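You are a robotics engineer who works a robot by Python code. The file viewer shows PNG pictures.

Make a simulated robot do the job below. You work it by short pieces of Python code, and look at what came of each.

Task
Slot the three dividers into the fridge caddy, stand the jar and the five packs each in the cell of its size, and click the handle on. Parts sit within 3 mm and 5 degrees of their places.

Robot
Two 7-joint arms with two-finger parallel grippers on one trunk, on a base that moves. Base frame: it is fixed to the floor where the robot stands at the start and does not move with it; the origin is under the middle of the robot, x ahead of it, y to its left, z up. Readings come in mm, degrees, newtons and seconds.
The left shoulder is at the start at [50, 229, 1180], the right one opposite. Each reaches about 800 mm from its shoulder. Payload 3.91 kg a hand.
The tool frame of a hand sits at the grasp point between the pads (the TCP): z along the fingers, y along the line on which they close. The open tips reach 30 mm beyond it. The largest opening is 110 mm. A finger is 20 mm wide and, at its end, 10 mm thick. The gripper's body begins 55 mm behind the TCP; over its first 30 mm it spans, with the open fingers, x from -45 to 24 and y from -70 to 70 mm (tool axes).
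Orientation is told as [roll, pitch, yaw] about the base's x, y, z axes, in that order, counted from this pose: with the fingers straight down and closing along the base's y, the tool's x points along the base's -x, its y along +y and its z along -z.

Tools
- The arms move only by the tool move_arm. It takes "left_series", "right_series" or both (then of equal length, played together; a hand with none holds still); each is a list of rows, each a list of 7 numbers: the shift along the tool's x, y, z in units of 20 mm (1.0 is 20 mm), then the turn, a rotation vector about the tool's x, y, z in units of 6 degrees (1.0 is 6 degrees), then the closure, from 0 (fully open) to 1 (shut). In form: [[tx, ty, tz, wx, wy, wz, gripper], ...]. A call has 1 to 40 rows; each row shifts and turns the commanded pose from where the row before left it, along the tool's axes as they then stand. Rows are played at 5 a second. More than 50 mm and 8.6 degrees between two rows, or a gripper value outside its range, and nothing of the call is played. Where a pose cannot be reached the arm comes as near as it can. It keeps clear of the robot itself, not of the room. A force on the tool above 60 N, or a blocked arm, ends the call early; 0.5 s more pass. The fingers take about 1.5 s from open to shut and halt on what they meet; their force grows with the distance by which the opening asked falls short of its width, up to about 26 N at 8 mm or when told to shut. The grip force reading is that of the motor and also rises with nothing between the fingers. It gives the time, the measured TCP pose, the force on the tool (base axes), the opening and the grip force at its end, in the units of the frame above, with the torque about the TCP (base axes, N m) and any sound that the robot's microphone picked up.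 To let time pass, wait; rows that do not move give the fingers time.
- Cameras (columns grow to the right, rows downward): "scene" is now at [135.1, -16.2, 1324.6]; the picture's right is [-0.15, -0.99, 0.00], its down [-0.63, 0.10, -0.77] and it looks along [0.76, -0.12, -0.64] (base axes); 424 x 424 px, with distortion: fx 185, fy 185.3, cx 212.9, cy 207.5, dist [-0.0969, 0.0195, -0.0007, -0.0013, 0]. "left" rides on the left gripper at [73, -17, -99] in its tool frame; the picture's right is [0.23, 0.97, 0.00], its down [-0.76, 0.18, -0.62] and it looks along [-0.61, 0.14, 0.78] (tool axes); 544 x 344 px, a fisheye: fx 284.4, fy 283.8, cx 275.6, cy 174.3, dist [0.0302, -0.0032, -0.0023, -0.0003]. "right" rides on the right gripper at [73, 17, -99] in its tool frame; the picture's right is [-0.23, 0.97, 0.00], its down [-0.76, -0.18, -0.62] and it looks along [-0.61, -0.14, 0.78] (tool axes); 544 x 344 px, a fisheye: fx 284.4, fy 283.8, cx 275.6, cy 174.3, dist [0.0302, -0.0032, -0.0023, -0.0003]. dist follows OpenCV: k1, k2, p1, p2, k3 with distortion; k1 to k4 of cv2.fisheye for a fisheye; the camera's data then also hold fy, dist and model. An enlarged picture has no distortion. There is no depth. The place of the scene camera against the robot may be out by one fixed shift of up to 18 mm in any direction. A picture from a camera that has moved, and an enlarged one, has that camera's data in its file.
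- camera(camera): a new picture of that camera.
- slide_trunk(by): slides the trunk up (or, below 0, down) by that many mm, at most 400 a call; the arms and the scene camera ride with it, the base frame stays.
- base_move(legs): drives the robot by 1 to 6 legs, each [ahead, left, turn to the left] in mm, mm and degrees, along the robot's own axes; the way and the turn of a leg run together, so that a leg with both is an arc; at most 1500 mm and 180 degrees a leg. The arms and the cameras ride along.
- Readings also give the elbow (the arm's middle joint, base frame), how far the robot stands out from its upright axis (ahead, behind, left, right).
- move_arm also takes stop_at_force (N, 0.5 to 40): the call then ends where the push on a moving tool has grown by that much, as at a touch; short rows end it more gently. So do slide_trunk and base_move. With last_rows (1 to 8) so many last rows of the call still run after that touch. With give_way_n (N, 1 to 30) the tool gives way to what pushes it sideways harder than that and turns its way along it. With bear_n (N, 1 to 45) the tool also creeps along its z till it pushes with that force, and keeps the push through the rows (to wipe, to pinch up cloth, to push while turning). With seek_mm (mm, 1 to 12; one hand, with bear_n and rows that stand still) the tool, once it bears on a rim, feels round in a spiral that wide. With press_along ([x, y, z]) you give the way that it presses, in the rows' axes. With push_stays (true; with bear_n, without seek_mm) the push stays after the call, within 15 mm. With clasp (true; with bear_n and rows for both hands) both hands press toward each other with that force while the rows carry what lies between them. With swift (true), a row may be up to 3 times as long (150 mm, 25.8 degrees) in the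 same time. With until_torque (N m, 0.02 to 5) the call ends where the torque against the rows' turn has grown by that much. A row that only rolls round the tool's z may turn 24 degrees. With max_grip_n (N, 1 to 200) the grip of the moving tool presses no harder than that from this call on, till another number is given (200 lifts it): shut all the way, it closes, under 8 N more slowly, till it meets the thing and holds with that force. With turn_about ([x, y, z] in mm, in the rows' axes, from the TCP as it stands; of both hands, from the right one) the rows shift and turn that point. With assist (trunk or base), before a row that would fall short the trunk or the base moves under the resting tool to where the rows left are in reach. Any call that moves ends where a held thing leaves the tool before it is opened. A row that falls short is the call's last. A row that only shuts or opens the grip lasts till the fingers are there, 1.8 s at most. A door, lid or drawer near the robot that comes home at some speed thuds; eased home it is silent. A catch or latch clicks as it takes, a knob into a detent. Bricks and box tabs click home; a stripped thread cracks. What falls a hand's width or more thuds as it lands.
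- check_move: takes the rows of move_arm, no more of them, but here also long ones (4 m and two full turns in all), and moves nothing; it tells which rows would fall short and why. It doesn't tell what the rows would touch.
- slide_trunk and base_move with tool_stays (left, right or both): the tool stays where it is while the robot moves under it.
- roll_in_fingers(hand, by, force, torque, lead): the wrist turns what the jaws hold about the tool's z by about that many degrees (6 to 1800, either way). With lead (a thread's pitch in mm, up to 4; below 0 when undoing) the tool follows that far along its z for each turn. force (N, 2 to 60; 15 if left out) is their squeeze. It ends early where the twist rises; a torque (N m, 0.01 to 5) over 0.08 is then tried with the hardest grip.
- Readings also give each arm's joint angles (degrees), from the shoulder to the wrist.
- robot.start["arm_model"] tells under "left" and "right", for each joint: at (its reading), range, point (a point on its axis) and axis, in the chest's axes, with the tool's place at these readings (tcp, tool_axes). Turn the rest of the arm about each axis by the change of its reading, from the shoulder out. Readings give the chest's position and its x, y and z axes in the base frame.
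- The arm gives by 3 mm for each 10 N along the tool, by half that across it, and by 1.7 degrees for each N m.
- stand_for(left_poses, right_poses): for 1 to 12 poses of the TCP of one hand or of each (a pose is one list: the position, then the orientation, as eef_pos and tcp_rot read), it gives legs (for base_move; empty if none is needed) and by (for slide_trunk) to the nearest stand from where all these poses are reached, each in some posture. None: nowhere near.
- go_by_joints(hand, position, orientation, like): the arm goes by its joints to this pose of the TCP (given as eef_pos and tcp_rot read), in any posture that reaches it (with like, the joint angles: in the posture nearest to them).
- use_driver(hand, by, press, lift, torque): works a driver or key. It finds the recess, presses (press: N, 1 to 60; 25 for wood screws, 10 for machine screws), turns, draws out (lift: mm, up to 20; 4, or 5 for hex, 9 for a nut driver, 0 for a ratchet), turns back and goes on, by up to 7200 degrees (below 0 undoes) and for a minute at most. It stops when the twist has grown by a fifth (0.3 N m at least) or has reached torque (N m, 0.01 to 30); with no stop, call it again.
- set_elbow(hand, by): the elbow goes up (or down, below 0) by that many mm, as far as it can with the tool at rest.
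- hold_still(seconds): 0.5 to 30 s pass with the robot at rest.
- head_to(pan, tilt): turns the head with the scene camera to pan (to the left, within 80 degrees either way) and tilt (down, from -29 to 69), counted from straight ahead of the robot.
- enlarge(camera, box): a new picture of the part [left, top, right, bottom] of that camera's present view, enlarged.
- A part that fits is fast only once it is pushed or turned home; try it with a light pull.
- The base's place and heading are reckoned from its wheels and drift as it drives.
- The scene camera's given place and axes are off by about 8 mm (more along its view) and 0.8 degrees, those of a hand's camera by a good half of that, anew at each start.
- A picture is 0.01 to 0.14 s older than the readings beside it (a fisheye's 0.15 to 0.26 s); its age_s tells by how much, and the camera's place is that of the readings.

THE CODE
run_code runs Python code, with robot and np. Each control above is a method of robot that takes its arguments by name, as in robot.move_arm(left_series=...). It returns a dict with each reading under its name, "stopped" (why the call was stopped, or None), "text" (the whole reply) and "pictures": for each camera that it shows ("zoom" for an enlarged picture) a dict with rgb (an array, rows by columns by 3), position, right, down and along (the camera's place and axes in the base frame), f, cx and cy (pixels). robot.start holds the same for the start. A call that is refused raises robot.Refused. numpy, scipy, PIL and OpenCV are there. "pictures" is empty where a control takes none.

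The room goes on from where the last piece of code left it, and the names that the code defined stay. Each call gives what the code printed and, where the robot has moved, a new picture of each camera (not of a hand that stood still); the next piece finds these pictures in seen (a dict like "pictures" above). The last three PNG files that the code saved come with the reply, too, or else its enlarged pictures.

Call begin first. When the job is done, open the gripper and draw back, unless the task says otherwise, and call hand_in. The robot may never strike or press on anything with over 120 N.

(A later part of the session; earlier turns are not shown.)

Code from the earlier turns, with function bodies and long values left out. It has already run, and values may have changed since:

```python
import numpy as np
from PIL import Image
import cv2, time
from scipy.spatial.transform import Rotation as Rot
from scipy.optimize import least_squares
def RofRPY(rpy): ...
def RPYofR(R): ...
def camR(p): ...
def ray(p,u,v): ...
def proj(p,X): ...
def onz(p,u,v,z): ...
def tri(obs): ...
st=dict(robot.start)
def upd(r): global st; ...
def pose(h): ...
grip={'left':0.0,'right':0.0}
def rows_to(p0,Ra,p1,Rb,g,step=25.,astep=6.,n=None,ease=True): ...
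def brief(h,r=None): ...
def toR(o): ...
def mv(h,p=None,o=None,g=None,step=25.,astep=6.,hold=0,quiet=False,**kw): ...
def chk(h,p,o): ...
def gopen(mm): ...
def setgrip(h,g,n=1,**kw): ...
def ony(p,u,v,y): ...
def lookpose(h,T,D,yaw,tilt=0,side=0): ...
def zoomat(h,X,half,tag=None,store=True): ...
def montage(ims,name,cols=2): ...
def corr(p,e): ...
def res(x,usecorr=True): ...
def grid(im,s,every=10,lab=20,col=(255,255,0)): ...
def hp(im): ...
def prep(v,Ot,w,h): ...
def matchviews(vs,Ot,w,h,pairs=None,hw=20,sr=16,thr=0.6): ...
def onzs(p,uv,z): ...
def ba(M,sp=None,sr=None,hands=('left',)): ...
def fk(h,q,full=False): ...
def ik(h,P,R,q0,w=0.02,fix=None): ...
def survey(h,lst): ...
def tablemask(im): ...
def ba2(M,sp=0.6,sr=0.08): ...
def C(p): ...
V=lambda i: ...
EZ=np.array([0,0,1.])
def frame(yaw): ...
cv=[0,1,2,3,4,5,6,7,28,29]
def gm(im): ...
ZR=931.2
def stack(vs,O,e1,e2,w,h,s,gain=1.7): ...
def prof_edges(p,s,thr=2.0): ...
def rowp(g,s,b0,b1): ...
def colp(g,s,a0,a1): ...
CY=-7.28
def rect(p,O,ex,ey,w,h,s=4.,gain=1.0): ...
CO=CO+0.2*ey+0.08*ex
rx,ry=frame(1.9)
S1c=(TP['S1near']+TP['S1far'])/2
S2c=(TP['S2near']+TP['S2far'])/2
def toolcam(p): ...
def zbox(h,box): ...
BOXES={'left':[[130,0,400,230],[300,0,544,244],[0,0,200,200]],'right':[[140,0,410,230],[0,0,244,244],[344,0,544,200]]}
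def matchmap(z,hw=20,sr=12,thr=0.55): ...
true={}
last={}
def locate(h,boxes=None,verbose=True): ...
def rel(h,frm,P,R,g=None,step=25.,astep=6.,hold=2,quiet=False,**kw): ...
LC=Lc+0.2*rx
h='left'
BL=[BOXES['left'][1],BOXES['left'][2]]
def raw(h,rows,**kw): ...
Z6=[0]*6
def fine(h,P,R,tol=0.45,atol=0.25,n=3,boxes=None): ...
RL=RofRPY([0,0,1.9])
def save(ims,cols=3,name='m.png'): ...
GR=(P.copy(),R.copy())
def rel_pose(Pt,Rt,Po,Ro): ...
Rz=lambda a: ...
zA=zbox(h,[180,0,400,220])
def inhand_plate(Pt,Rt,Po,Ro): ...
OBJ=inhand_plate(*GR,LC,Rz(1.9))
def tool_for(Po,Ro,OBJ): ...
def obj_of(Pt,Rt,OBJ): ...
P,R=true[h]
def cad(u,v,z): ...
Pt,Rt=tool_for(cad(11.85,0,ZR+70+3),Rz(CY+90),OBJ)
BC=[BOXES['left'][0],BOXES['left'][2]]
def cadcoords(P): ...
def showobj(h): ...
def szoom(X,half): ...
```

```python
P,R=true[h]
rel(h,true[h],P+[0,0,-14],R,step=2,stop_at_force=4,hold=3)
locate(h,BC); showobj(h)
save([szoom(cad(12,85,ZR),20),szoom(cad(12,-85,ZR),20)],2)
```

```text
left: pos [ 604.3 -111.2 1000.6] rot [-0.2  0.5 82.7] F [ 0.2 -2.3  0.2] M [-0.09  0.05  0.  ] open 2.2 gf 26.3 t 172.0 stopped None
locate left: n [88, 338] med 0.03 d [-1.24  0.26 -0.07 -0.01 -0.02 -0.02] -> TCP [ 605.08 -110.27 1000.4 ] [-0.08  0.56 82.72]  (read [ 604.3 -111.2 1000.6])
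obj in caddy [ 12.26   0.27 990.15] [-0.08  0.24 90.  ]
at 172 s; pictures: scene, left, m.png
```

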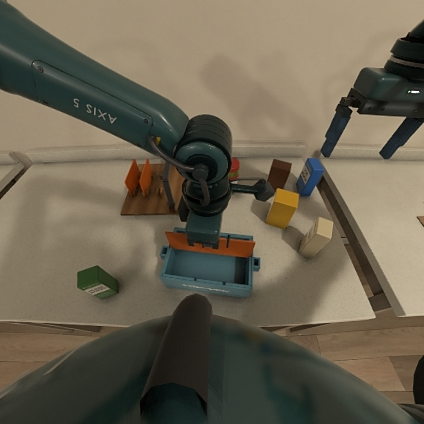

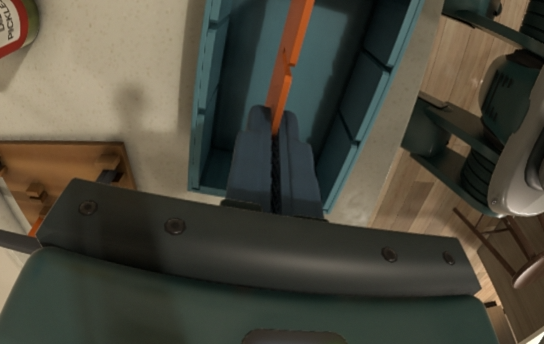

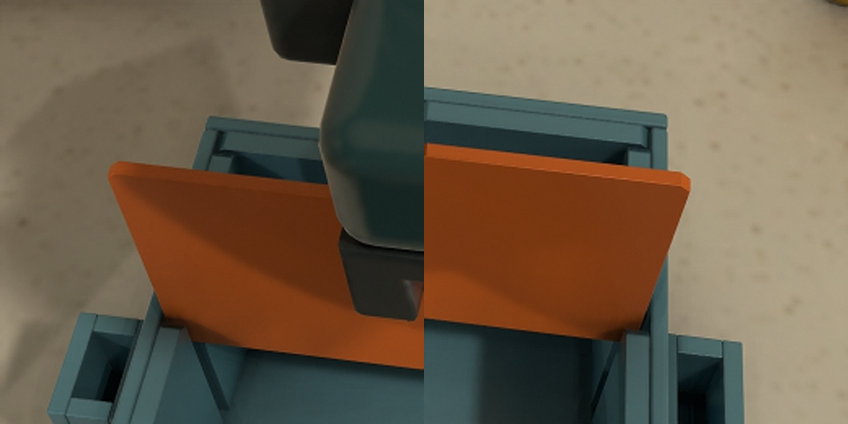

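```python
P,R=true[h]; ex,ey=frame(CY)
rel(h,true[h],P+[0,0,-8]-0.5*ey-0.3*ex,R,step=2,stop_at_force=5,hold=3)
P,R=true[h]
r=rel(h,true[h],P+[0,0,-32],R,step=4,stop_at_force=5,hold=3)
locate(h,BC); showobj(h)
if not r['stopped']:
    P,R=true[h]; r=rel(h,true[h],P+[0,0,-9],R,step=1,stop_at_force=5,hold=3); locate(h,BC); showobj(h)
save([szoom(cad(12,85,ZR),20),szoom(cad(12,-85,ZR),20)],2)
```

```text
left: pos [ 604.1 -110.2  991.6] rot [ 0.   0.3 82.8] F [ 0.1  0.8 -0.4] M [-0.02  0.    0.  ] open 2.2 gf 25.8 t 173.8 stopped None
left: pos [ 604.4 -111.1  959.2] rot [ 0.   0.3 82.7] F [-0.2  0.5  0.1] M [ 0.   -0.01  0.02] open 2.2 gf 25.9 t 176.2 stopped None
locate left: n [41, 286] med 0.03 d [-0.33  0.86 -0.33  0.02 -0.03  0.05] -> TCP [ 604.31 -111.03  960.78] [-0.06  0.37 82.72]  (read [ 604.4 -111.1  959.2])
obj in caddy [ 11.6   -0.55 950.53] [-0.06  0.05 90.  ]
left: pos [ 604.4 -110.6  956.6] rot [-0.1  0.3 82.8] F [-0.2 -0.4 -0.2] M [-0.02  0.03  0.01] open 2.2 gf 26.1 t 178.2 stopped stopped in row 7 (left hand): the force on the tool changed by as much as was asked; the commanded pose now lies on the row's line, as far along as the tool got
locate left: n [33, 281] med 0.03 d [-2.11  0.05  0.92  0.    0.03 -0.07] -> TCP [ 604.09 -110.99  956.58] [-0.04  0.33 82.73]  (read [ 604.4 -110.6  956.6])
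obj in caddy [ 11.36  -0.52 946.34] [-0.04  0.01 90.01]
at 178 s; pictures: scene, left, m.png
```

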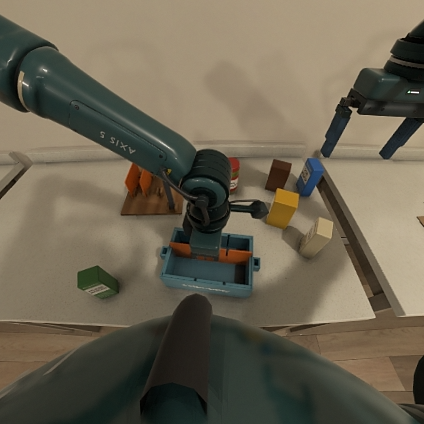

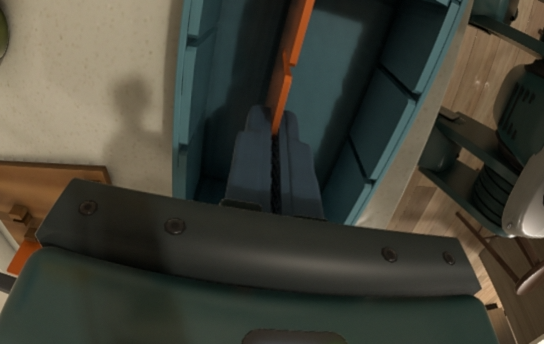

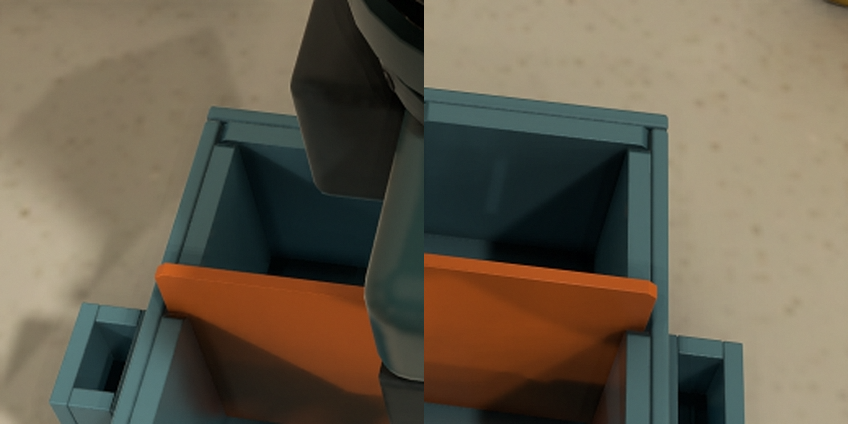

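```python
for k in range(3):
    r=raw(h,[[0,0,0.05,0,0,0],Z6,Z6,Z6]); brief(h,r); locate(h,BC,verbose=False); showobj(h)
    if st['left_wrist_force'][2]>10: break
print(r['text'])
save([szoom(cad(12,0,ZR),55)])
```

```text
left: pos [ 604.3 -110.7  956.6] rot [-0.1  0.3 82.8] F [-0.6  0.7  2.6] M [ 0.    0.01 -0.02] open 2.2 gf 25.4 t 179.0 stopped None
obj in caddy [ 11.32  -0.53 946.31] [-0.08  0.02 90.01]
left: pos [ 604.3 -110.7  956.5] rot [-0.1  0.3 82.8] F [0.1 1.9 5. ] M [0.05 0.   0.01] open 2.2 gf 26.0 t 179.9 stopped None
obj in caddy [ 11.35  -0.58 946.29] [-0.1   0.01 90.01]
left: pos [ 604.1 -110.8  956.5] rot [-0.1  0.3 82.8] F [2.  0.9 6.5] M [ 0.04 -0.02  0.02] open 2.2 gf 26.1 t 180.8 stopped None
obj in caddy [ 11.08  -0.66 946.32] [-0.25  0.02 90.04]
t: 180.8
left_eef_pos: [604.1, -110.8, 956.5]
left_tcp_rot: [-0.1, 0.3, 82.8]
left_wrist_force: [2.0, 0.9, 6.5]
left_mean force: [1.74, 1.05, 7.66]
left_moment: [0.04, -0.02, 0.02]
left_opening: 2.2
left_gripper_force: 26.1
left_joint angles: [117.8, 6.9, -121.2, 117.4, -74.4, 54.4, 0.6]
left_elbow: [617.0, 139.2, 1315.0]
right_eef_pos: [701.5, -379.0, 1151.1]
right_tcp_rot: [0.0, -0.6, 0.2]
right_wrist_force: [0.2, 0.2, 0.8]
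right_mean force: [0.28, 0.06, -0.29]
right_moment: [-0.02, 0.0, 0.05]
right_opening: 110.1
right_gripper_force: 0.0
right_joint angles: [110.9, 57.6, -86.1, 106.2, 107.0, -107.0, 51.2]
right_elbow: [510.9, -590.6, 1245.6]
left joints allow a turn about the tool's z of: [170.0, -220.0]
trunk travel left (down, up): [-399.0, 104.0]
robot x, y, heading: [287.2, -110.1, -0.1]
stands out: [460.0, 295.0, 319.0, 544.0]
chest position: [287.6, -110.4, 1180.0]
chest axes: [[1.0, -0.0015, 0.0003], [0.0015, 1.0, -0.0001], [-0.0003, 0.0001, 1.0]]
head pan, tilt: [-0.1, 52.0]
at 181 s; pictures: scene, m.png
```

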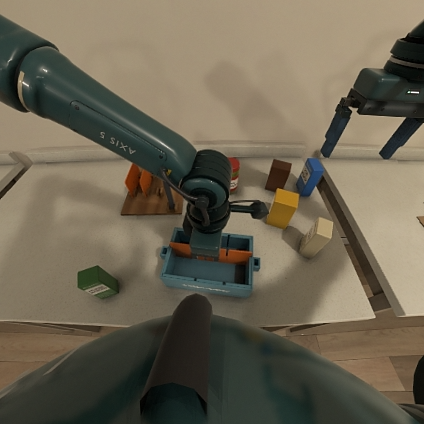

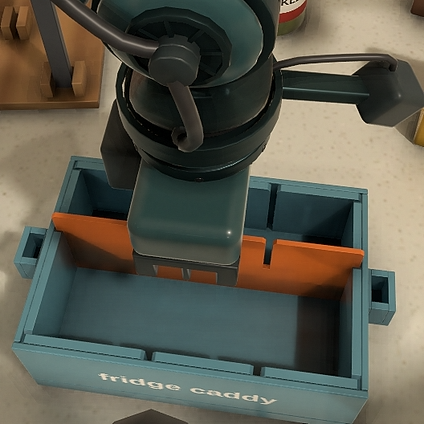

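```python
raw(h,[[0,0,-0.125,0,0,0],Z6]); setgrip(h,gopen(16),3)
P,R=true[h]; rel(h,true[h],P+[0,0,30],R,step=8,hold=0,quiet=True); rel(h,true[h],P+[0,0,110],R,step=20)
grip[h]=0.
CO0=CO.copy(); CY0=CY
ex,ey=frame(CY); TEMPL=stack([V(i) for i in cv],CO,-ey,-ex,230,150,5.,1.0)
def caddypose(zs,update=True,sr=20):
    global CO,CY
    ex,ey=frame(CY); s=5.; T=np.clip(gm(TEMPL),-.25,.25); H,W=T.shape; A=[];B=[]
    spots=[(su*56.5,sv*90) for su in (1,-1) for sv in (1,-1)]+[(su*57.5,v) for su in (1,-1) for v in (21.1,-37.5)]
    for z in zs:
        raw_=rect(C(z),CO,-ey,-ex,230,150,s); I=np.clip(gm(raw_),-.25,.25)
        for u,v in spots:
            x=int(round(W/2-v*s)); y=int(round(H/2-u*s)); hx,hy=(27,27) if abs(v)>80 else (40,22)
            if raw_[y-hy:y+hy,x-hx:x+hx].sum(2).min()==0: continue
            cc=cv2.matchTemplate(I[y-hy-sr:y+hy+sr+1,x-hx-sr:x+hx+sr+1],T[y-hy:y+hy+1,x-hx:x+hx+1],cv2.TM_CCOEFF_NORMED)
            _,mx,_,(px,py)=cv2.minMaxLoc(cc)
            if mx<0.6 or min(px,py)<1 or max(px,py)>2*sr-1: continue
            dx=px-sr+0.5*(cc[py,px-1]-cc[py,px+1])/(cc[py,px-1]-2*mx+cc[py,px+1]); dy=py-sr+0.5*(cc[py-1,px]-cc[py+1,px])/(cc[py-1,px]-2*mx+cc[py+1,px])
            A.append((u,v)); B.append((-dy/s,-dx/s))
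    A=np.array(A);B=np.array(B)
    if len(A)<3: print('caddy: too few',A,B); return
    f=lambda x:(np.c_[x[0]-np.radians(x[2])*A[:,1],x[1]+np.radians(x[2])*A[:,0]]-B).ravel()
    so=least_squares(f,np.zeros(3),loss='soft_l1',f_scale=0.2); print('caddy shift (u,v,yaw)',so.x,'n',len(A),'res',np.abs(f(so.x)).mean().round(2))
    if update: CO=CO+so.x[0]*ex+so.x[1]*ey; CY=CY+so.x[2]; print('  caddy now',CO,round(CY,2),'moved from start',CO-CO0)
    return so.x
def lookcaddy(h,yaw=90,tilt=15,D=300):
    p,R=lookpose(h,cad(0,0,920),D,yaw+CY,tilt); mv(h,p,R,hold=2,quiet=True); locate(h); caddypose(last[h][:1]); ex,ey=frame(CY)
    return last[h][0]
z=lookcaddy(h,80,20,300); ex,ey=frame(CY)
save([z,grid(rect(C(z),cad(0,0,946.3),-ey,-ex,230,136,4,1.6),4)])
```

```text
left: pos [ 603.4 -111.6  955.7] rot [ 0.   0.3 82.8] F [ 0.1  0.5 -0.2] M [ 0.01  0.   -0.02] open 16.2 gf 0.2 t 182.3 stopped None
left: pos [ 605.3 -111.  1065.9] rot [ 0.   0.3 82.8] F [-0.1 -0.3 -0.8] M [0.01 0.04 0.05] open 16.2 gf 0.1 t 184.8 stopped None
locate left: n [167, 83, 217] med 0.05 d [-0.3   1.3   0.24 -0.1  -0.04  0.01] -> TCP [ 604.75 -103.29 1098.43] [-0.38 20.26 72.53]  (read [ 605.8 -103.9 1098.8])
caddy shift (u,v,yaw) [-0.1  -0.03 -0.  ] n 8 res 0.04
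  caddy now [ 592.82 -108.77  931.2 ] -7.28 moved from start [-0.1  -0.02  0.  ]
at 186 s; pictures: scene, left, m.png
```

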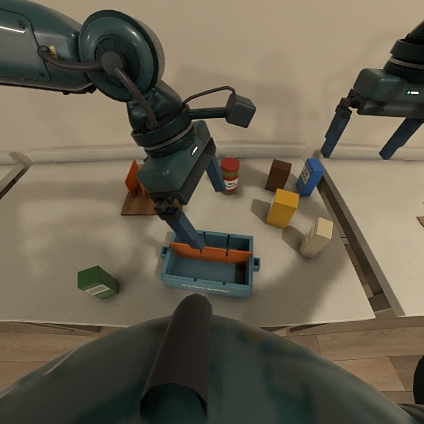

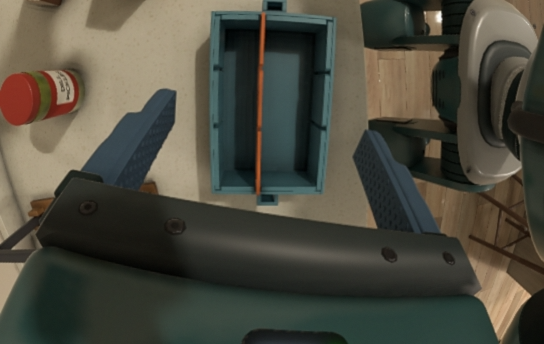

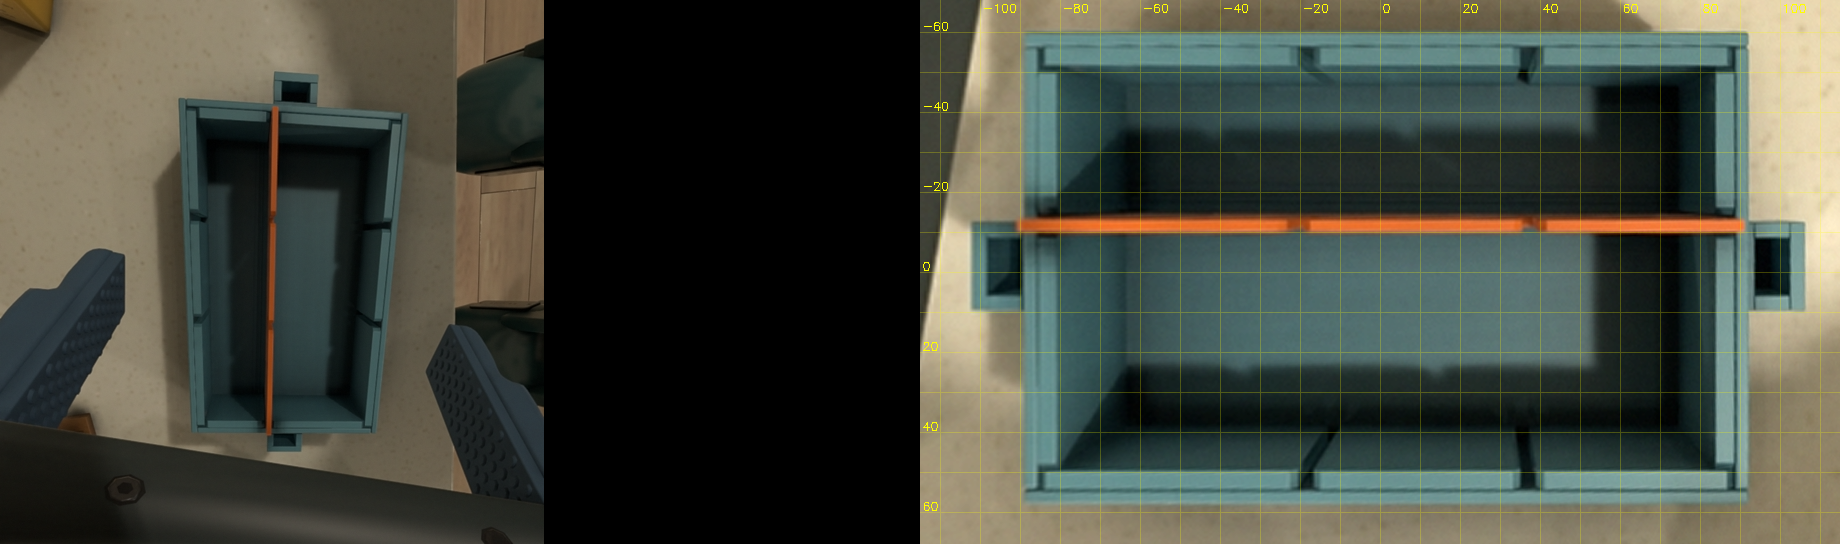

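```python
ims=[]
for c in (S1c,S2c):
    c=np.array([c[0],c[1],940.3])
    for i in (9,8,11): 
        im=rect(V(i),c,rx,-ry,140,20,6,1.3); ims.append(grid(im,6,5,10))
        g=im[...,0].astype(float)-im[...,2]
        print(i,'along',prof_edges(rowp(g,6,-0.8,0.8),6,4),'| across',prof_edges(colp(im.astype(float).mean(2),6,-50,-35),6,2),'|',prof_edges(colp(im.astype(float).mean(2),6,35,50),6,2))
    im=rect(V(11),c-1.5*ry-35*EZ,rx,-EZ,140,80,6,1.3); g=im[...,0].astype(float)-im[...,2]
    print('face',prof_edges(rowp(g,6,5,12),6,4)); ims.append(grid(im,6,5,10)[200:320])
save(ims,2)
```

```text
9 along -57.84+ | across -2.00+ 1.13- 8.76- | -1.68+ 1.25-
8 along 57.47- 58.33- | across -6.73+ -1.49+ 0.44+ 1.55- | -3.04+ -1.03+ 1.77-
11 along -56.94+ 57.88- 58.28- | across -2.47+ 0.75- | -2.16+ 0.78-
face -13.44- -13.08- -9.12+ 58.43-
9 along -57.92+ 56.55- 57.27- | across -4.00- 0.99- | 1.13-
8 along 57.33- 58.34- | across -1.78+ 1.26- 2.35+ 4.51- 8.73+ | -1.30+ 1.37-
11 along -57.16+ -56.56+ 57.21- 57.86- | across -2.43- 0.59- | -2.17- 0.64-
face -13.47- -9.46+
at 186 s; pictures: m.png
```

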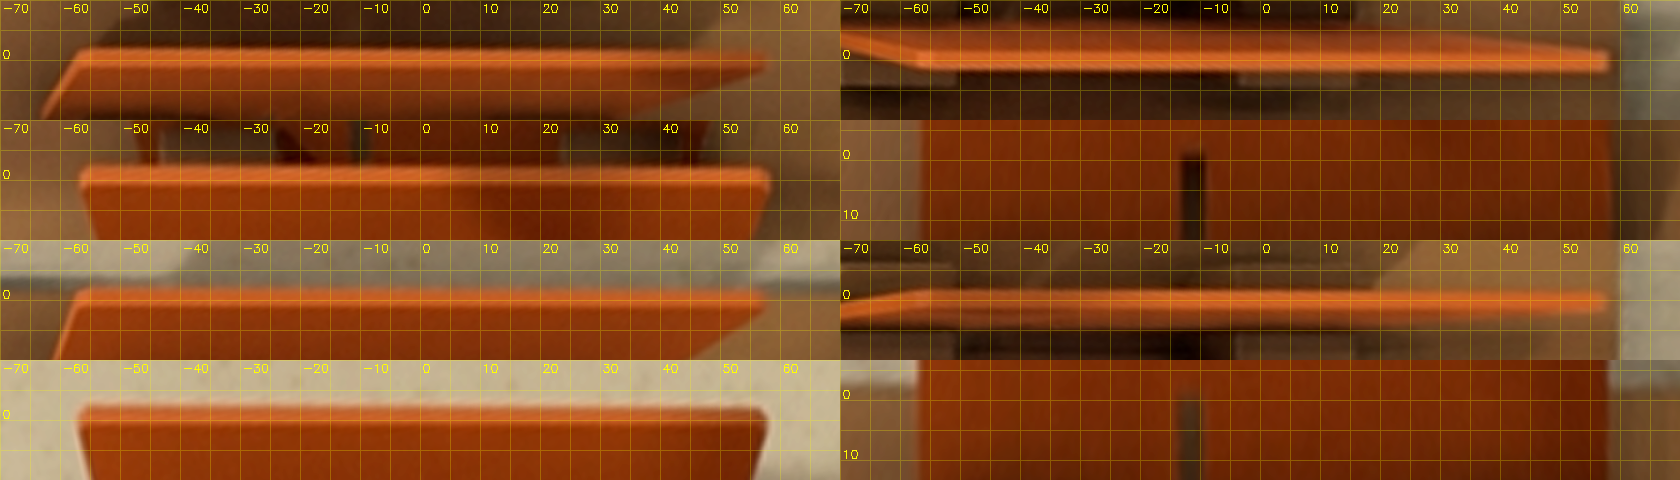

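```python
S1C=S1c+0.7*rx+0.3*ry; S2C=S2c+0.45*rx+0.4*ry; S1C[2]=S2C[2]=940.7
def pick_plate(SC):
    global OBJ
    G=np.array([*(SC+7*rx)[:2],951.]); grip[h]=gopen(22)
    P,R=pose(h)
    mv(h,[P[0],P[1],max(P[2],1080)],None,quiet=True)
    mv(h,[G[0],G[1],1080],RL,step=30,astep=8,quiet=True); locate(h,BL)
    rel(h,true[h],G+[0,0,35],RL,step=15,stop_at_force=5); locate(h,BL)
    rel(h,true[h],G,true[h][1],step=8,stop_at_force=4)
    fine(h,G,true[h][1],tol=0.7,atol=1,n=1,boxes=BL)
def close_plate(SC):
    global OBJ
    setgrip(h,gopen(8),1); setgrip(h,1.0,4)
    P,R=locate(h,BL); OBJ=inhand_plate(P,R,SC,Rz(1.9)); print(rel_pose(P,R,SC,Rz(1.9))[0])
    z=zbox(h,[180,0,400,220]); z['ref']=last[h][0]['ref']; save([z,grid(rect(C(z),SC,rx,-ry,130,30,5,1.5),5)],2)
pick_plate(S1C); save([zbox(h,[180,0,400,220])])
```

```text
locate left: n [151, 106] med 0.04 d [-3.38 -2.26  2.2  -0.19 -0.04  0.81] -> TCP [ 877.96  100.66 1079.97] [0.1  0.6  2.34]  (read [ 880.4  103.4 1078.3])
left: pos [882.  104.3 984.8] rot [ 0.3 -0.6  1.4] F [-0.6 -0.5 -0.2] M [-0.01 -0.04  0.  ] open 22.2 gf 0.0 t 194.6 stopped None
locate left: n [160, 60] med 0.03 d [ 1.27 -1.04 -0.34 -0.02  0.02 -0.05] -> TCP [882.07 104.01 984.88] [ 0.23 -0.59  1.25]  (read [882.  104.3 984.8])
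left: pos [880.5 103.2 950.3] rot [ 0.3 -0.6  1.4] F [ 0.6 -0.2  1.6] M [ 0.01  0.   -0.01] open 22.2 gf 0.1 t 196.5 stopped None
locate left: n [143, 81] med 0.03 d [-0.5  -0.76  1.28 -0.05  0.02 -0.07] -> TCP [879.78 103.65 950.92] [ 0.25 -0.53  1.27]  (read [880.5 103.2 950.3])
  err [0.36 0.08 0.08] [-0.02 -0.06 -0.02]
at 197 s; pictures: scene, left, m.png
```

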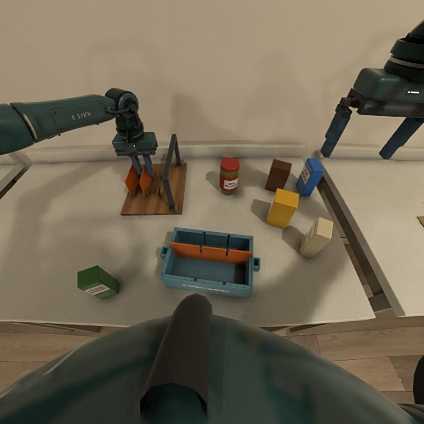

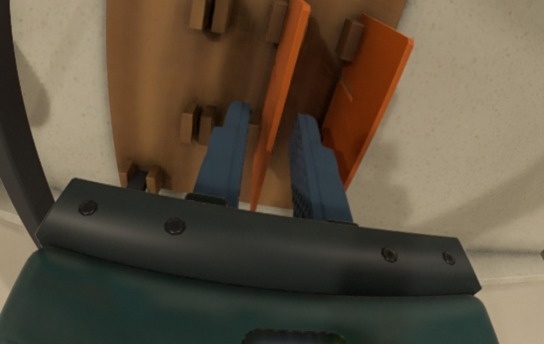

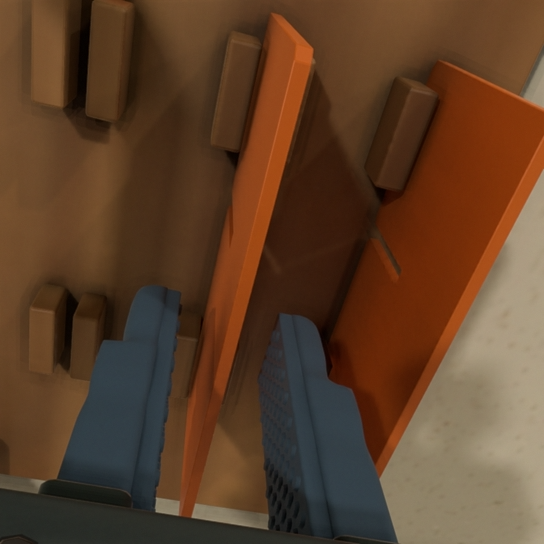

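```python
P,R=true[h]; a=Rot.from_matrix(RL@R.T).as_rotvec()
rel(h,true[h],P,Rot.from_rotvec(a*0.55).as_matrix()@R,quiet=True); P,R=locate(h,BL)
G=np.array([*(S1C+7*rx)[:2],951.])
if abs((P-G)@ry)>0.6: rel(h,true[h],P-0.5*ry*((P-G)@ry),R,quiet=True); locate(h,BL)
close_plate(S1C)
```

```text
locate left: n [145, 78] med 0.03 d [ 0.37 -0.13 -0.3  -0.01  0.04 -0.03] -> TCP [880.15 103.78 952.11] [-0.29 -0.08  1.76]  (read [880.  105.5 950.2])
left: pos [879.9 106.  950.2] rot [-0.3  0.   1.8] F [ 0.   0.5 -0.7] M [-0.02  0.02 -0.04] open 7.2 gf 0.1 t 197.8 stopped None
left: pos [879.9 105.8 950.1] rot [-0.3  0.   1.8] F [-0.2  0.8 -0.5] M [0.   0.02 0.02] open 1.9 gf 25.6 t 199.0 stopped None
locate left: n [145, 79] med 0.03 d [ 0.35 -0.27 -0.39 -0.    0.07 -0.03] -> TCP [879.99 103.97 951.9 ] [-0.27 -0.05  1.76]  (read [879.9 105.8 950.1])
[ 6.87 -0.2  11.19]
at 199 s; pictures: scene, left, m.png
```

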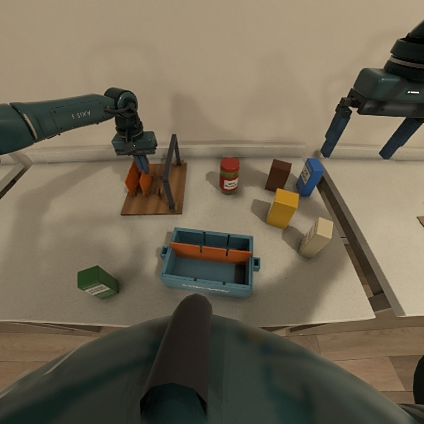

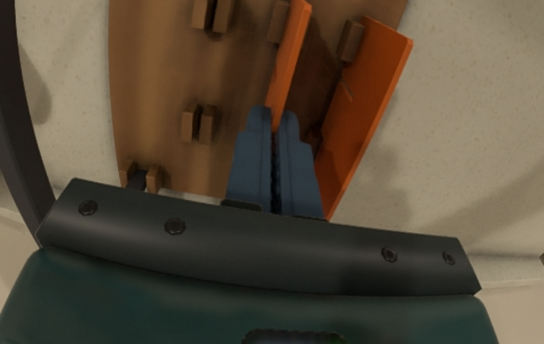

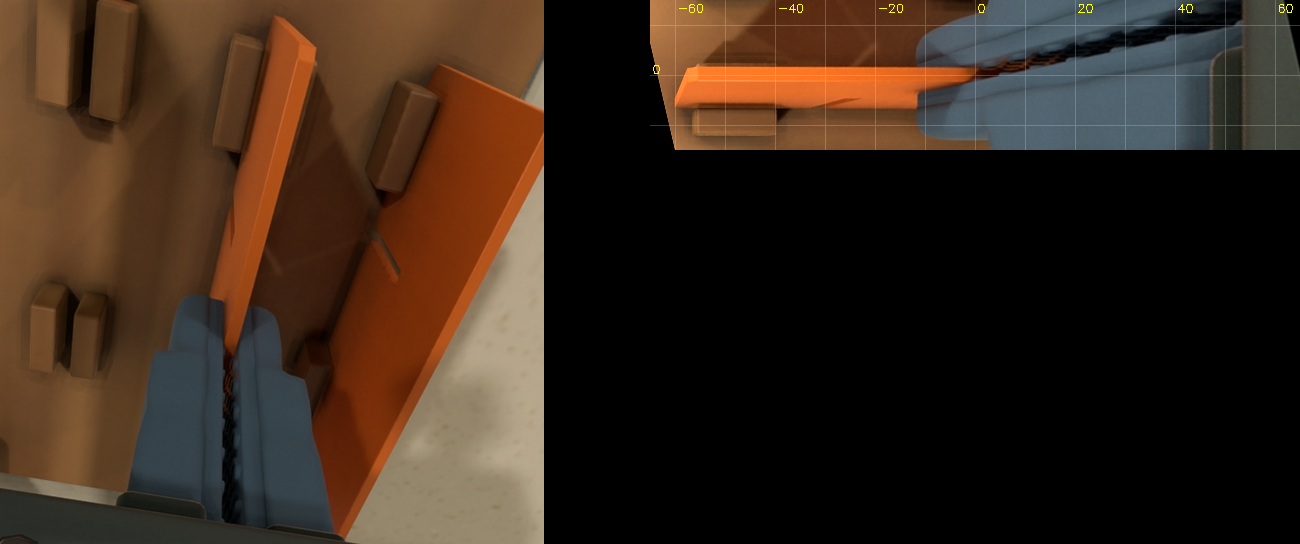

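```python
def carry_short(v):
    P,R=true[h]
    rel(h,true[h],P+[0,0,30],R,step=6,hold=0,stop_at_force=8,quiet=True)
    rel(h,true[h],P+[0,0,155],R,step=20,quiet=True)
    Pt,Rt=tool_for(cad(0,v,946.7+70.7+25),Rz(CY+180),OBJ); print(Pt,RPYofR(Rt))
    mid=(true[h][0]+Pt)/2; mid[2]=1107
    rel(h,true[h],mid,[0,0,87],step=20,astep=6,hold=0,quiet=True)
    rel(h,true[h],[Pt[0],Pt[1],1107],Rt,step=20,astep=6,hold=0,quiet=True)
    rel(h,true[h],Pt,Rt,step=15); print(st['left_joint angles'])
    locate(h); showobj(h)
    Pt,Rt=tool_for(cad(0,v,946.7+70.7+3.5),Rz(CY+180),OBJ)
    rel(h,true[h],Pt,true[h][1],step=8,stop_at_force=3)
    fine(h,Pt,Rt,tol=0.5,atol=0.3); showobj(h); caddypose(last[h][:1],update=False)
    save([szoom(cad(0,v,950),40),last[h][0]],2)
carry_short(-37.5)
```

```text
[ 581.27 -145.1  1053.6 ] [  0.    -0.06 172.72]
left: pos [ 579.9 -141.8 1052.9] rot [ -0.3   0.1 172.5] F [1.  0.  0.2] M [ 0.03 -0.01  0.  ] open 1.9 gf 25.8 t 211.0 stopped None
[137.3, 1.9, -116.6, 115.0, -48.6, 55.7, 80.6]
locate left: n [63, 374, 276] med 0.05 d [-2.07 -0.02  0.04  0.11  0.02 -0.  ] -> TCP [ 580.22 -143.36 1052.29] [ -0.23   0.06 172.44]  (read [ 579.9 -141.8 1052.9])
obj in caddy [  -1.24  -35.9  1041.1 ] [ -0.23   0.12 179.72]
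left: pos [ 580.6 -144.7 1032.8] rot [ -0.3   0.1 172.5] F [-0.2 -0.1 -0.9] M [-0.01 -0.03  0.  ] open 1.9 gf 26.0 t 212.4 stopped None
locate left: n [46, 349, 224] med 0.05 d [-0.85  1.25  0.7   0.04  0.11 -0.03] -> TCP [ 581.1  -145.25 1032.37] [ -0.22   0.04 172.48]  (read [ 580.6 -144.7 1032.8])
locate left: n [46, 342, 221] med 0.05 d [-1.26 -0.26  0.83 -0.05  0.02 -0.06] -> TCP [ 581.01 -145.32 1031.39] [ -0.2    0.06 172.49]  (read [ 581.1 -144.5 1031.4])
locate left: n [47, 347, 218] med 0.05 d [-0.22  0.25  0.68  0.02  0.01 -0.01] -> TCP [ 582.   -144.94 1032.25] [  0.33   0.11 172.98]  (read [ 582.5 -144.5 1032.5])
locate left: n [46, 348, 217] med 0.05 d [-1.83  1.52  0.91  0.04 -0.01  0.01] -> TCP [ 581.28 -144.98 1032.21] [ -0.2   -0.44 172.98]  (read [ 581.4 -145.7 1032.3])
  err [-0.01 -0.11 -0.11] [-0.24 -0.35 -0.27]
obj in caddy [  -0.08  -37.32 1020.96] [  -0.2    -0.38 -179.73]
caddy shift (u,v,yaw) [ 0.03 -0.06  0.  ] n 3 res 0.07
at 215 s; pictures: scene, left, m.png
```

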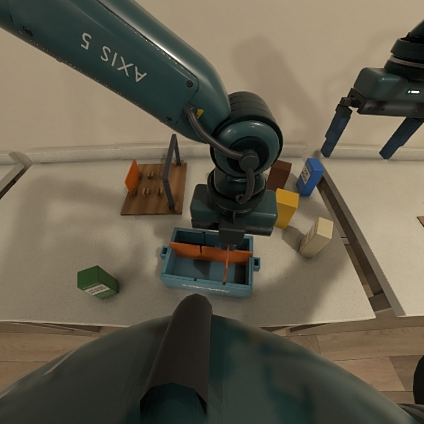

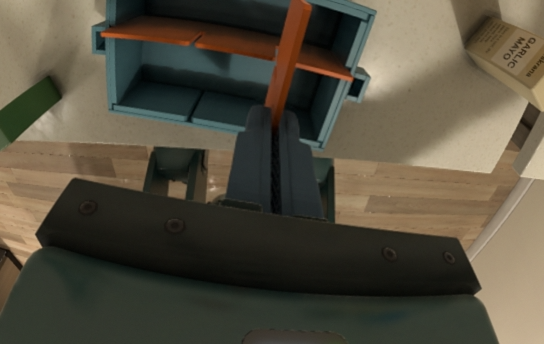

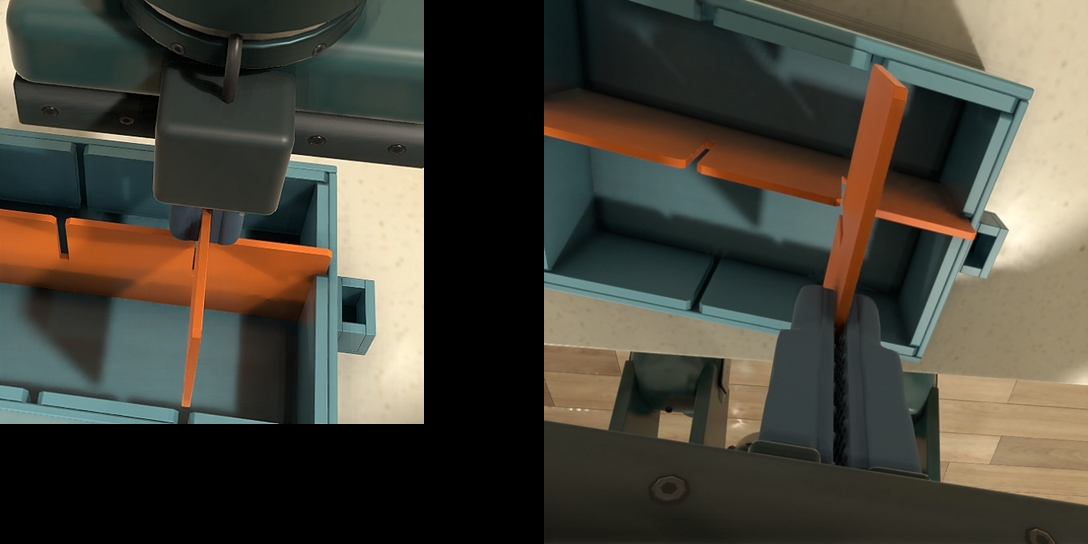

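```python
def meanF(h): return np.array(st.get(h+'_mean force',st[h+'_wrist_force']),float)
def lower(h,dz,step=2,stopf=4,relief=True,boxes=None):
    P,R=true[h]; F=meanF(h); d=np.zeros(3)
    if relief and np.linalg.norm(F[:2])>1.3: d[:2]=np.clip(F[:2]*0.15,-0.6,0.6)
    r=rel(h,true[h],P+d+[0,0,-dz],R,step=step,stop_at_force=stopf,hold=3)
    locate(h,boxes,verbose=False); showobj(h); print('   meanF',meanF(h)); return r
for dz,stp in ((12,2),(14,2),(20,3),(22,3)):
    r=lower(h,dz,stp)
    if r['stopped']: break
save([szoom(cad(0,-37.5,950),40),last[h][0]],2)
```

```text
left: pos [ 581.4 -145.1 1020. ] rot [ -0.2  -0.6 172.9] F [1.  0.4 0.3] M [0.03 0.02 0.02] open 1.9 gf 26.0 t 216.5 stopped None
obj in caddy [   0.56  -38.17 1008.82] [  -0.16   -0.41 -179.73]
   meanF [-0.08  0.17 -0.11]
left: pos [ 581.6 -144.9 1005.1] rot [ -0.2  -0.6 172.9] F [ 0.3 -0.2 -0.7] M [-0.02  0.02  0.01] open 1.9 gf 26.1 t 218.7 stopped None
obj in caddy [  0.78 -37.68 994.56] [  -0.16   -0.4  -179.72]
   meanF [ 0.21 -0.34 -0.29]
left: pos [ 582.4 -144.4  986.1] rot [ -0.2  -0.5 172.9] F [ 0.8 -0.3 -0.5] M [ 0.03 -0.04  0.  ] open 1.9 gf 25.9 t 220.9 stopped None
obj in caddy [  0.3  -37.44 974.78] [  -0.14   -0.38 -179.74]
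   meanF [ 0.09 -0.19 -0.24]
left: pos [ 582.  -145.1  962.8] rot [ -0.2  -0.5 172.9] F [0.5 0.4 0.2] M [ 0.04  0.01 -0.01] open 1.9 gf 26.4 t 223.3 stopped None
obj in caddy [  0.62 -38.12 952.41] [  -0.14   -0.4  -179.75]
   meanF [ 0.45  0.57 -0.24]
at 223 s; pictures: scene, left, m.png
```

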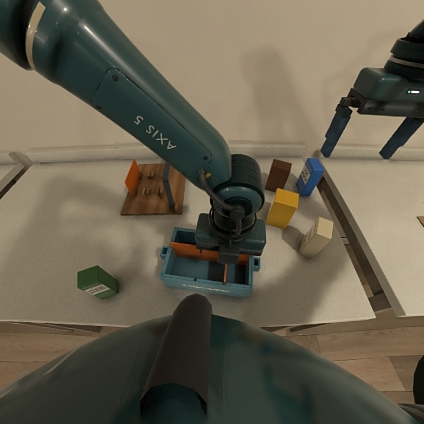

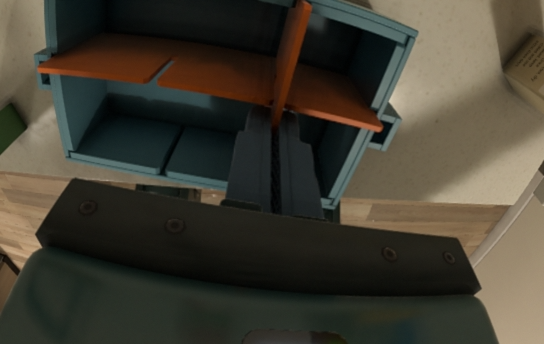

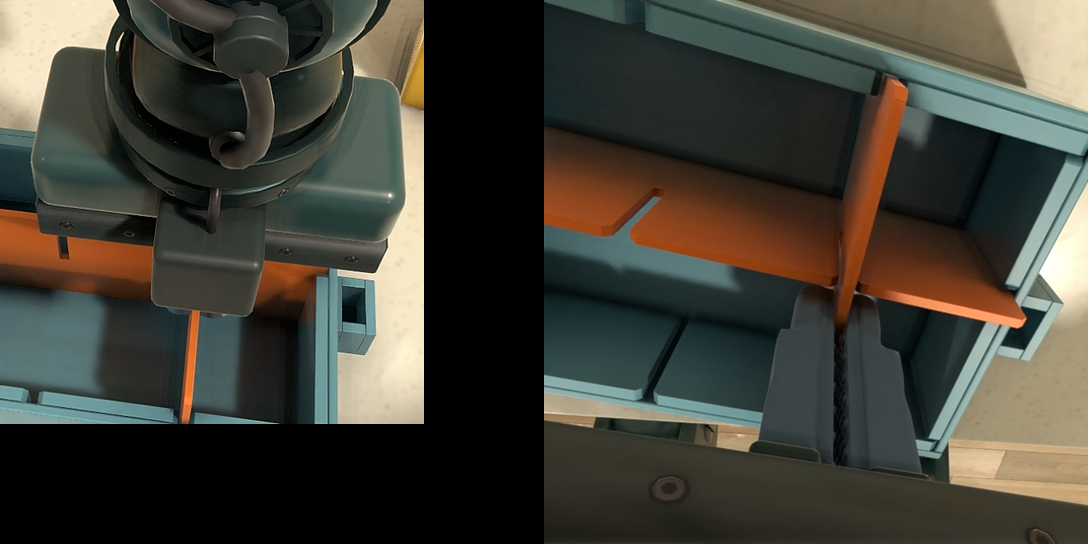

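```python
r=lower(h,9,1,5)
r=raw(h,[[0,0,0.1,0,0,0],Z6,Z6,Z6]); brief(h,r); locate(h,verbose=False); Po,Ro=showobj(h)
if Po[2]<947.8:
    raw(h,[[0,0,-0.08,0,0,0],Z6]); setgrip(h,gopen(16),3)
    P,R=true[h]; rel(h,true[h],P+[0,0,30],R,step=8,hold=0,quiet=True); rel(h,true[h],P+[0,0,120],R,step=20)
    grip[h]=0.; z=lookcaddy(h,100,10,300); ex,ey=frame(CY)
    save([z,grid(rect(C(z),cad(0,0,946.5),-ey,-ex,230,136,4,1.6),4)])
```

```text
left: pos [ 581.2 -145.   957.3] rot [ -0.4  -0.3 173.1] F [0.7 0.2 0.5] M [-0.01 -0.09  0.02] open 1.9 gf 26.4 t 225.7 stopped stopped in row 9 (left hand): the force on the tool changed by as much as was asked; the commanded pose now lies on the row's line, as far along as the tool got
obj in caddy [ -0.05 -37.92 946.96] [  -0.15   -0.27 -179.73]
   meanF [ 0.45  0.57 -0.24]
left: pos [ 580.9 -144.7  957. ] rot [ -0.2  -0.2 173. ] F [-1.8  0.6  7.1] M [-0.03 -0.15  0.  ] open 1.9 gf 25.9 t 226.5 stopped None
obj in caddy [ -0.28 -37.78 946.7 ] [   0.02   -0.02 -179.73]
left: pos [ 578.9 -144.2  957.6] rot [ -0.3  -0.3 173. ] F [-0.5 -0.3 -0.3] M [ 0.01 -0.02 -0.02] open 15.9 gf 0.1 t 228.2 stopped None
left: pos [ 582.5 -145.2 1076.8] rot [ -0.3  -0.3 173. ] F [-0.8  0.1  0.9] M [ 0.01  0.03 -0.01] open 15.9 gf 0.1 t 230.8 stopped None
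locate left: n [177, 123, 314] med 0.04 d [-1.53  0.06 -0.11 -0.02  0.01 -0.04] -> TCP [ 604.52 -131.5  1097.64] [-0.05 10.49 92.44]  (read [ 604.6 -130.8 1097. ])
caddy shift (u,v,yaw) [ 0.03 -0.06  0.01] n 6 res 0.05
  caddy now [ 592.85 -108.83  931.2 ] -7.27 moved from start [-0.08 -0.08  0.  ]
at 234 s; pictures: scene, left, m.png
```

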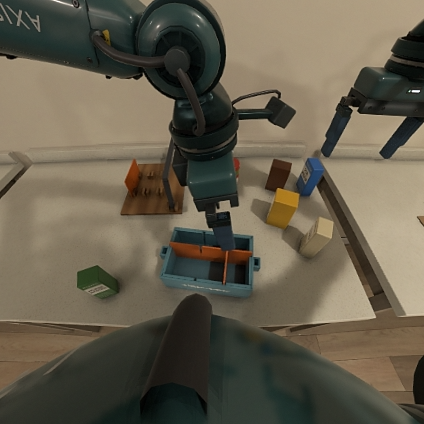

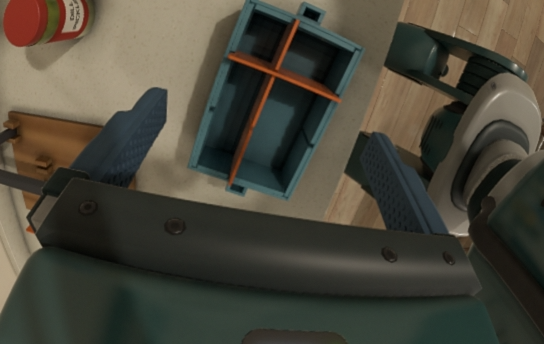

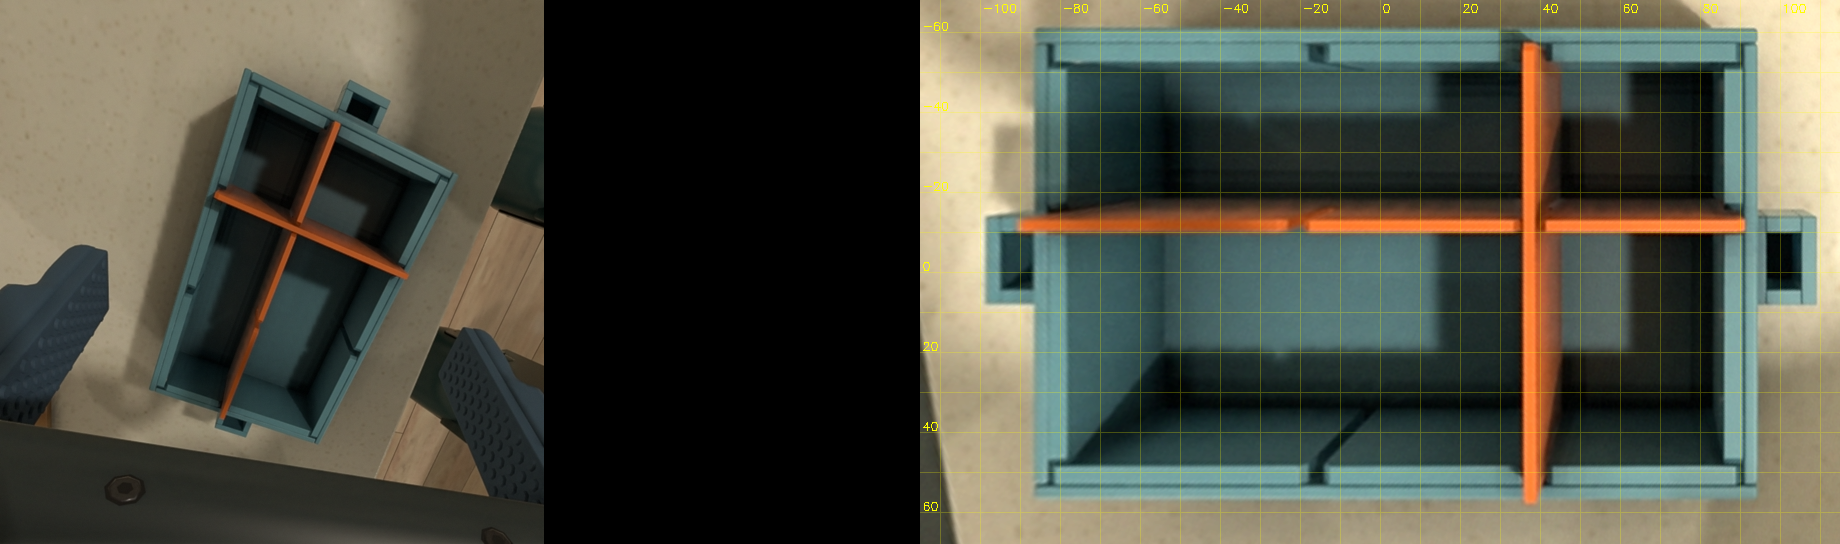

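```python
def upd(r):
    for k in [k for k in st if 'mean force' in k]: del st[k]
    for k,v in r.items():
        if k!='pictures': st[k]=v
    return r
def pick_plate(SC):
    G=np.array([*(SC+7*rx)[:2],951.]); grip[h]=gopen(22)
    mv(h,[G[0],G[1],1090],RL,step=30,astep=8,quiet=True,hold=3); locate(h,BL)
    rel(h,true[h],G+[0,0,35],RL,step=15,stop_at_force=5); locate(h,BL)
    rel(h,true[h],G,true[h][1],step=8,stop_at_force=4)
    fine(h,G,RL,tol=0.8,atol=0.6,n=1,boxes=BL)
pick_plate(S2C); save([zbox(h,[180,0,400,220])])
```

```text
locate left: n [167, 70] med 0.04 d [-0.46 -1.65  0.12 -0.03  0.05 -0.03] -> TCP [ 879.91  146.64 1091.83] [0.18 0.28 1.69]  (read [ 880.4  148.6 1091.2])
left: pos [879.6 151.4 985.7] rot [0.2 0.  2.3] F [-0.1  0.  -0.8] M [ 0.02 -0.01  0.05] open 22.4 gf 0.1 t 242.4 stopped None
locate left: n [148, 80] med 0.03 d [-0.37 -0.9   1.49  0.02  0.08 -0.02] -> TCP [878.53 149.83 986.15] [ 0.22 -0.06  2.12]  (read [879.6 151.4 985.7])
left: pos [879.3 149.4 951.3] rot [0.2 0.  2.3] F [-0.6 -0.7 -0.1] M [-0.02 -0.03 -0.01] open 22.4 gf 0.0 t 244.4 stopped None
locate left: n [137, 73] med 0.03 d [ 0.37 -1.09 -0.08  0.07 -0.02  0.06] -> TCP [879.22 148.73 951.19] [ 0.22 -0.09  2.12]  (read [879.3 149.4 951.3])
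  err [-0.26  0.04 -0.19] [-0.22  0.08 -0.22]
at 244 s; pictures: scene, left, m.png
```

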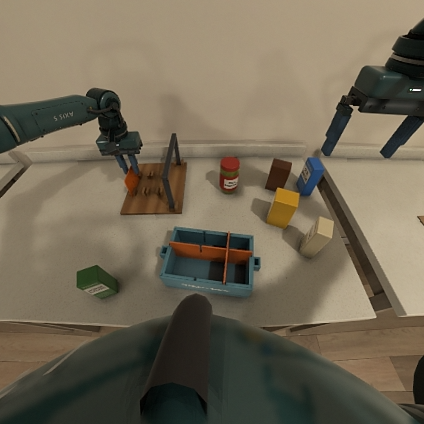

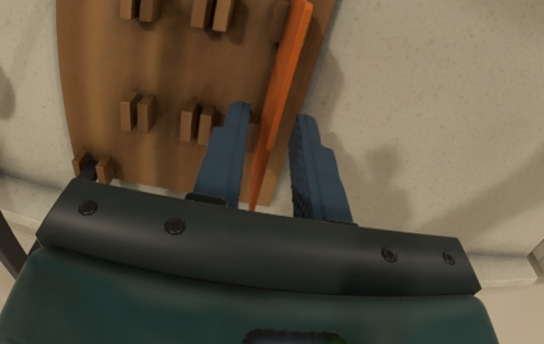

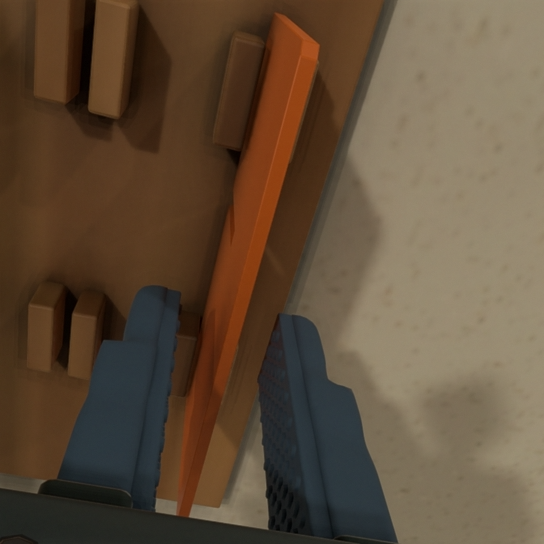

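```python
close_plate(S2C); Image.open('m.png').save('m0.png')
if 1.0<st['left_opening']<3.5: carry_short(20.9)
```

```text
left: pos [879.2 149.4 951.2] rot [0.2 0.  2.3] F [-0.6 -0.9 -0.6] M [ 0.01 -0.01  0.02] open 7.3 gf 0.1 t 245.1 stopped None
left: pos [879.2 149.4 951.2] rot [0.2 0.  2.3] F [-0.6  0.4 -0.3] M [0.01 0.03 0.01] open 2.0 gf 25.8 t 246.2 stopped None
locate left: n [141, 72] med 0.04 d [ 0.3  -1.14 -0.11  0.08 -0.01  0.06] -> TCP [879.11 148.67 951.13] [ 0.22 -0.06  2.12]  (read [879.2 149.4 951.2])
[ 7.15  0.09 10.42]
[ 588.41  -87.2  1052.83] [  0.    -0.06 172.73]
left: pos [ 588.8  -85.1 1052.8] rot [  0.3   0.3 173. ] F [ 0.3 -0.5  0. ] M [-0.02 -0.02 -0.02] open 2.0 gf 25.8 t 257.8 stopped None
[131.7, 15.7, -114.7, 122.7, -59.0, 61.5, 83.1]
locate left: n [46, 311, 415] med 0.05 d [-0.99  0.23  0.38  0.1   0.06  0.02] -> TCP [ 588.85  -86.55 1052.78] [  0.27   0.31 172.79]  (read [ 588.8  -85.1 1052.8])
obj in caddy [   0.42   21.56 1042.4 ] [   0.27    0.36 -179.93]
left: pos [ 587.4  -86.5 1032.6] rot [  0.4   0.3 172.9] F [ 0.3  0.3 -0.7] M [0.   0.01 0.  ] open 2.0 gf 26.1 t 259.2 stopped None
locate left: n [37, 280, 372] med 0.05 d [-1.28  0.23  0.5  -0.04  0.06  0.05] -> TCP [ 587.93  -87.46 1032.22] [  0.32   0.29 172.8 ]  (read [ 587.4  -86.5 1032.6])
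locate left: n [36, 279, 372] med 0.05 d [-0.74  0.79  0.19  0.03  0.08  0.03] -> TCP [ 589.11  -87.75 1031.17] [ -0.15  -0.27 172.78]  (read [ 587.5  -85.9 1030.8])
locate left: n [41, 278, 377] med 0.05 d [-0.74 -0.25 -0.49 -0.02  0.03 -0.05] -> TCP [ 587.67  -86.54 1031.16] [ -0.13  -0.23 172.78]  (read [ 586.9  -86.3 1030.3])
locate left: n [38, 277, 374] med 0.05 d [-0.5  -0.61  0.81  0.04  0.03 -0.03] -> TCP [ 587.89  -87.6  1031.18] [ -0.14  -0.24 172.79]  (read [ 587.7  -87.4 1030.3])
  err [0.52 0.41 0.15] [-0.16 -0.17 -0.07]
obj in caddy [  -0.5    20.46 1020.72] [  -0.14   -0.18 -179.93]
caddy: too few [[-56.5  90. ]
 [-56.5 -90. ]] [[ 0.03  0.15]
 [-0.09 -0.01]]
at 261 s; pictures: scene, left, m0.png, m.png
```

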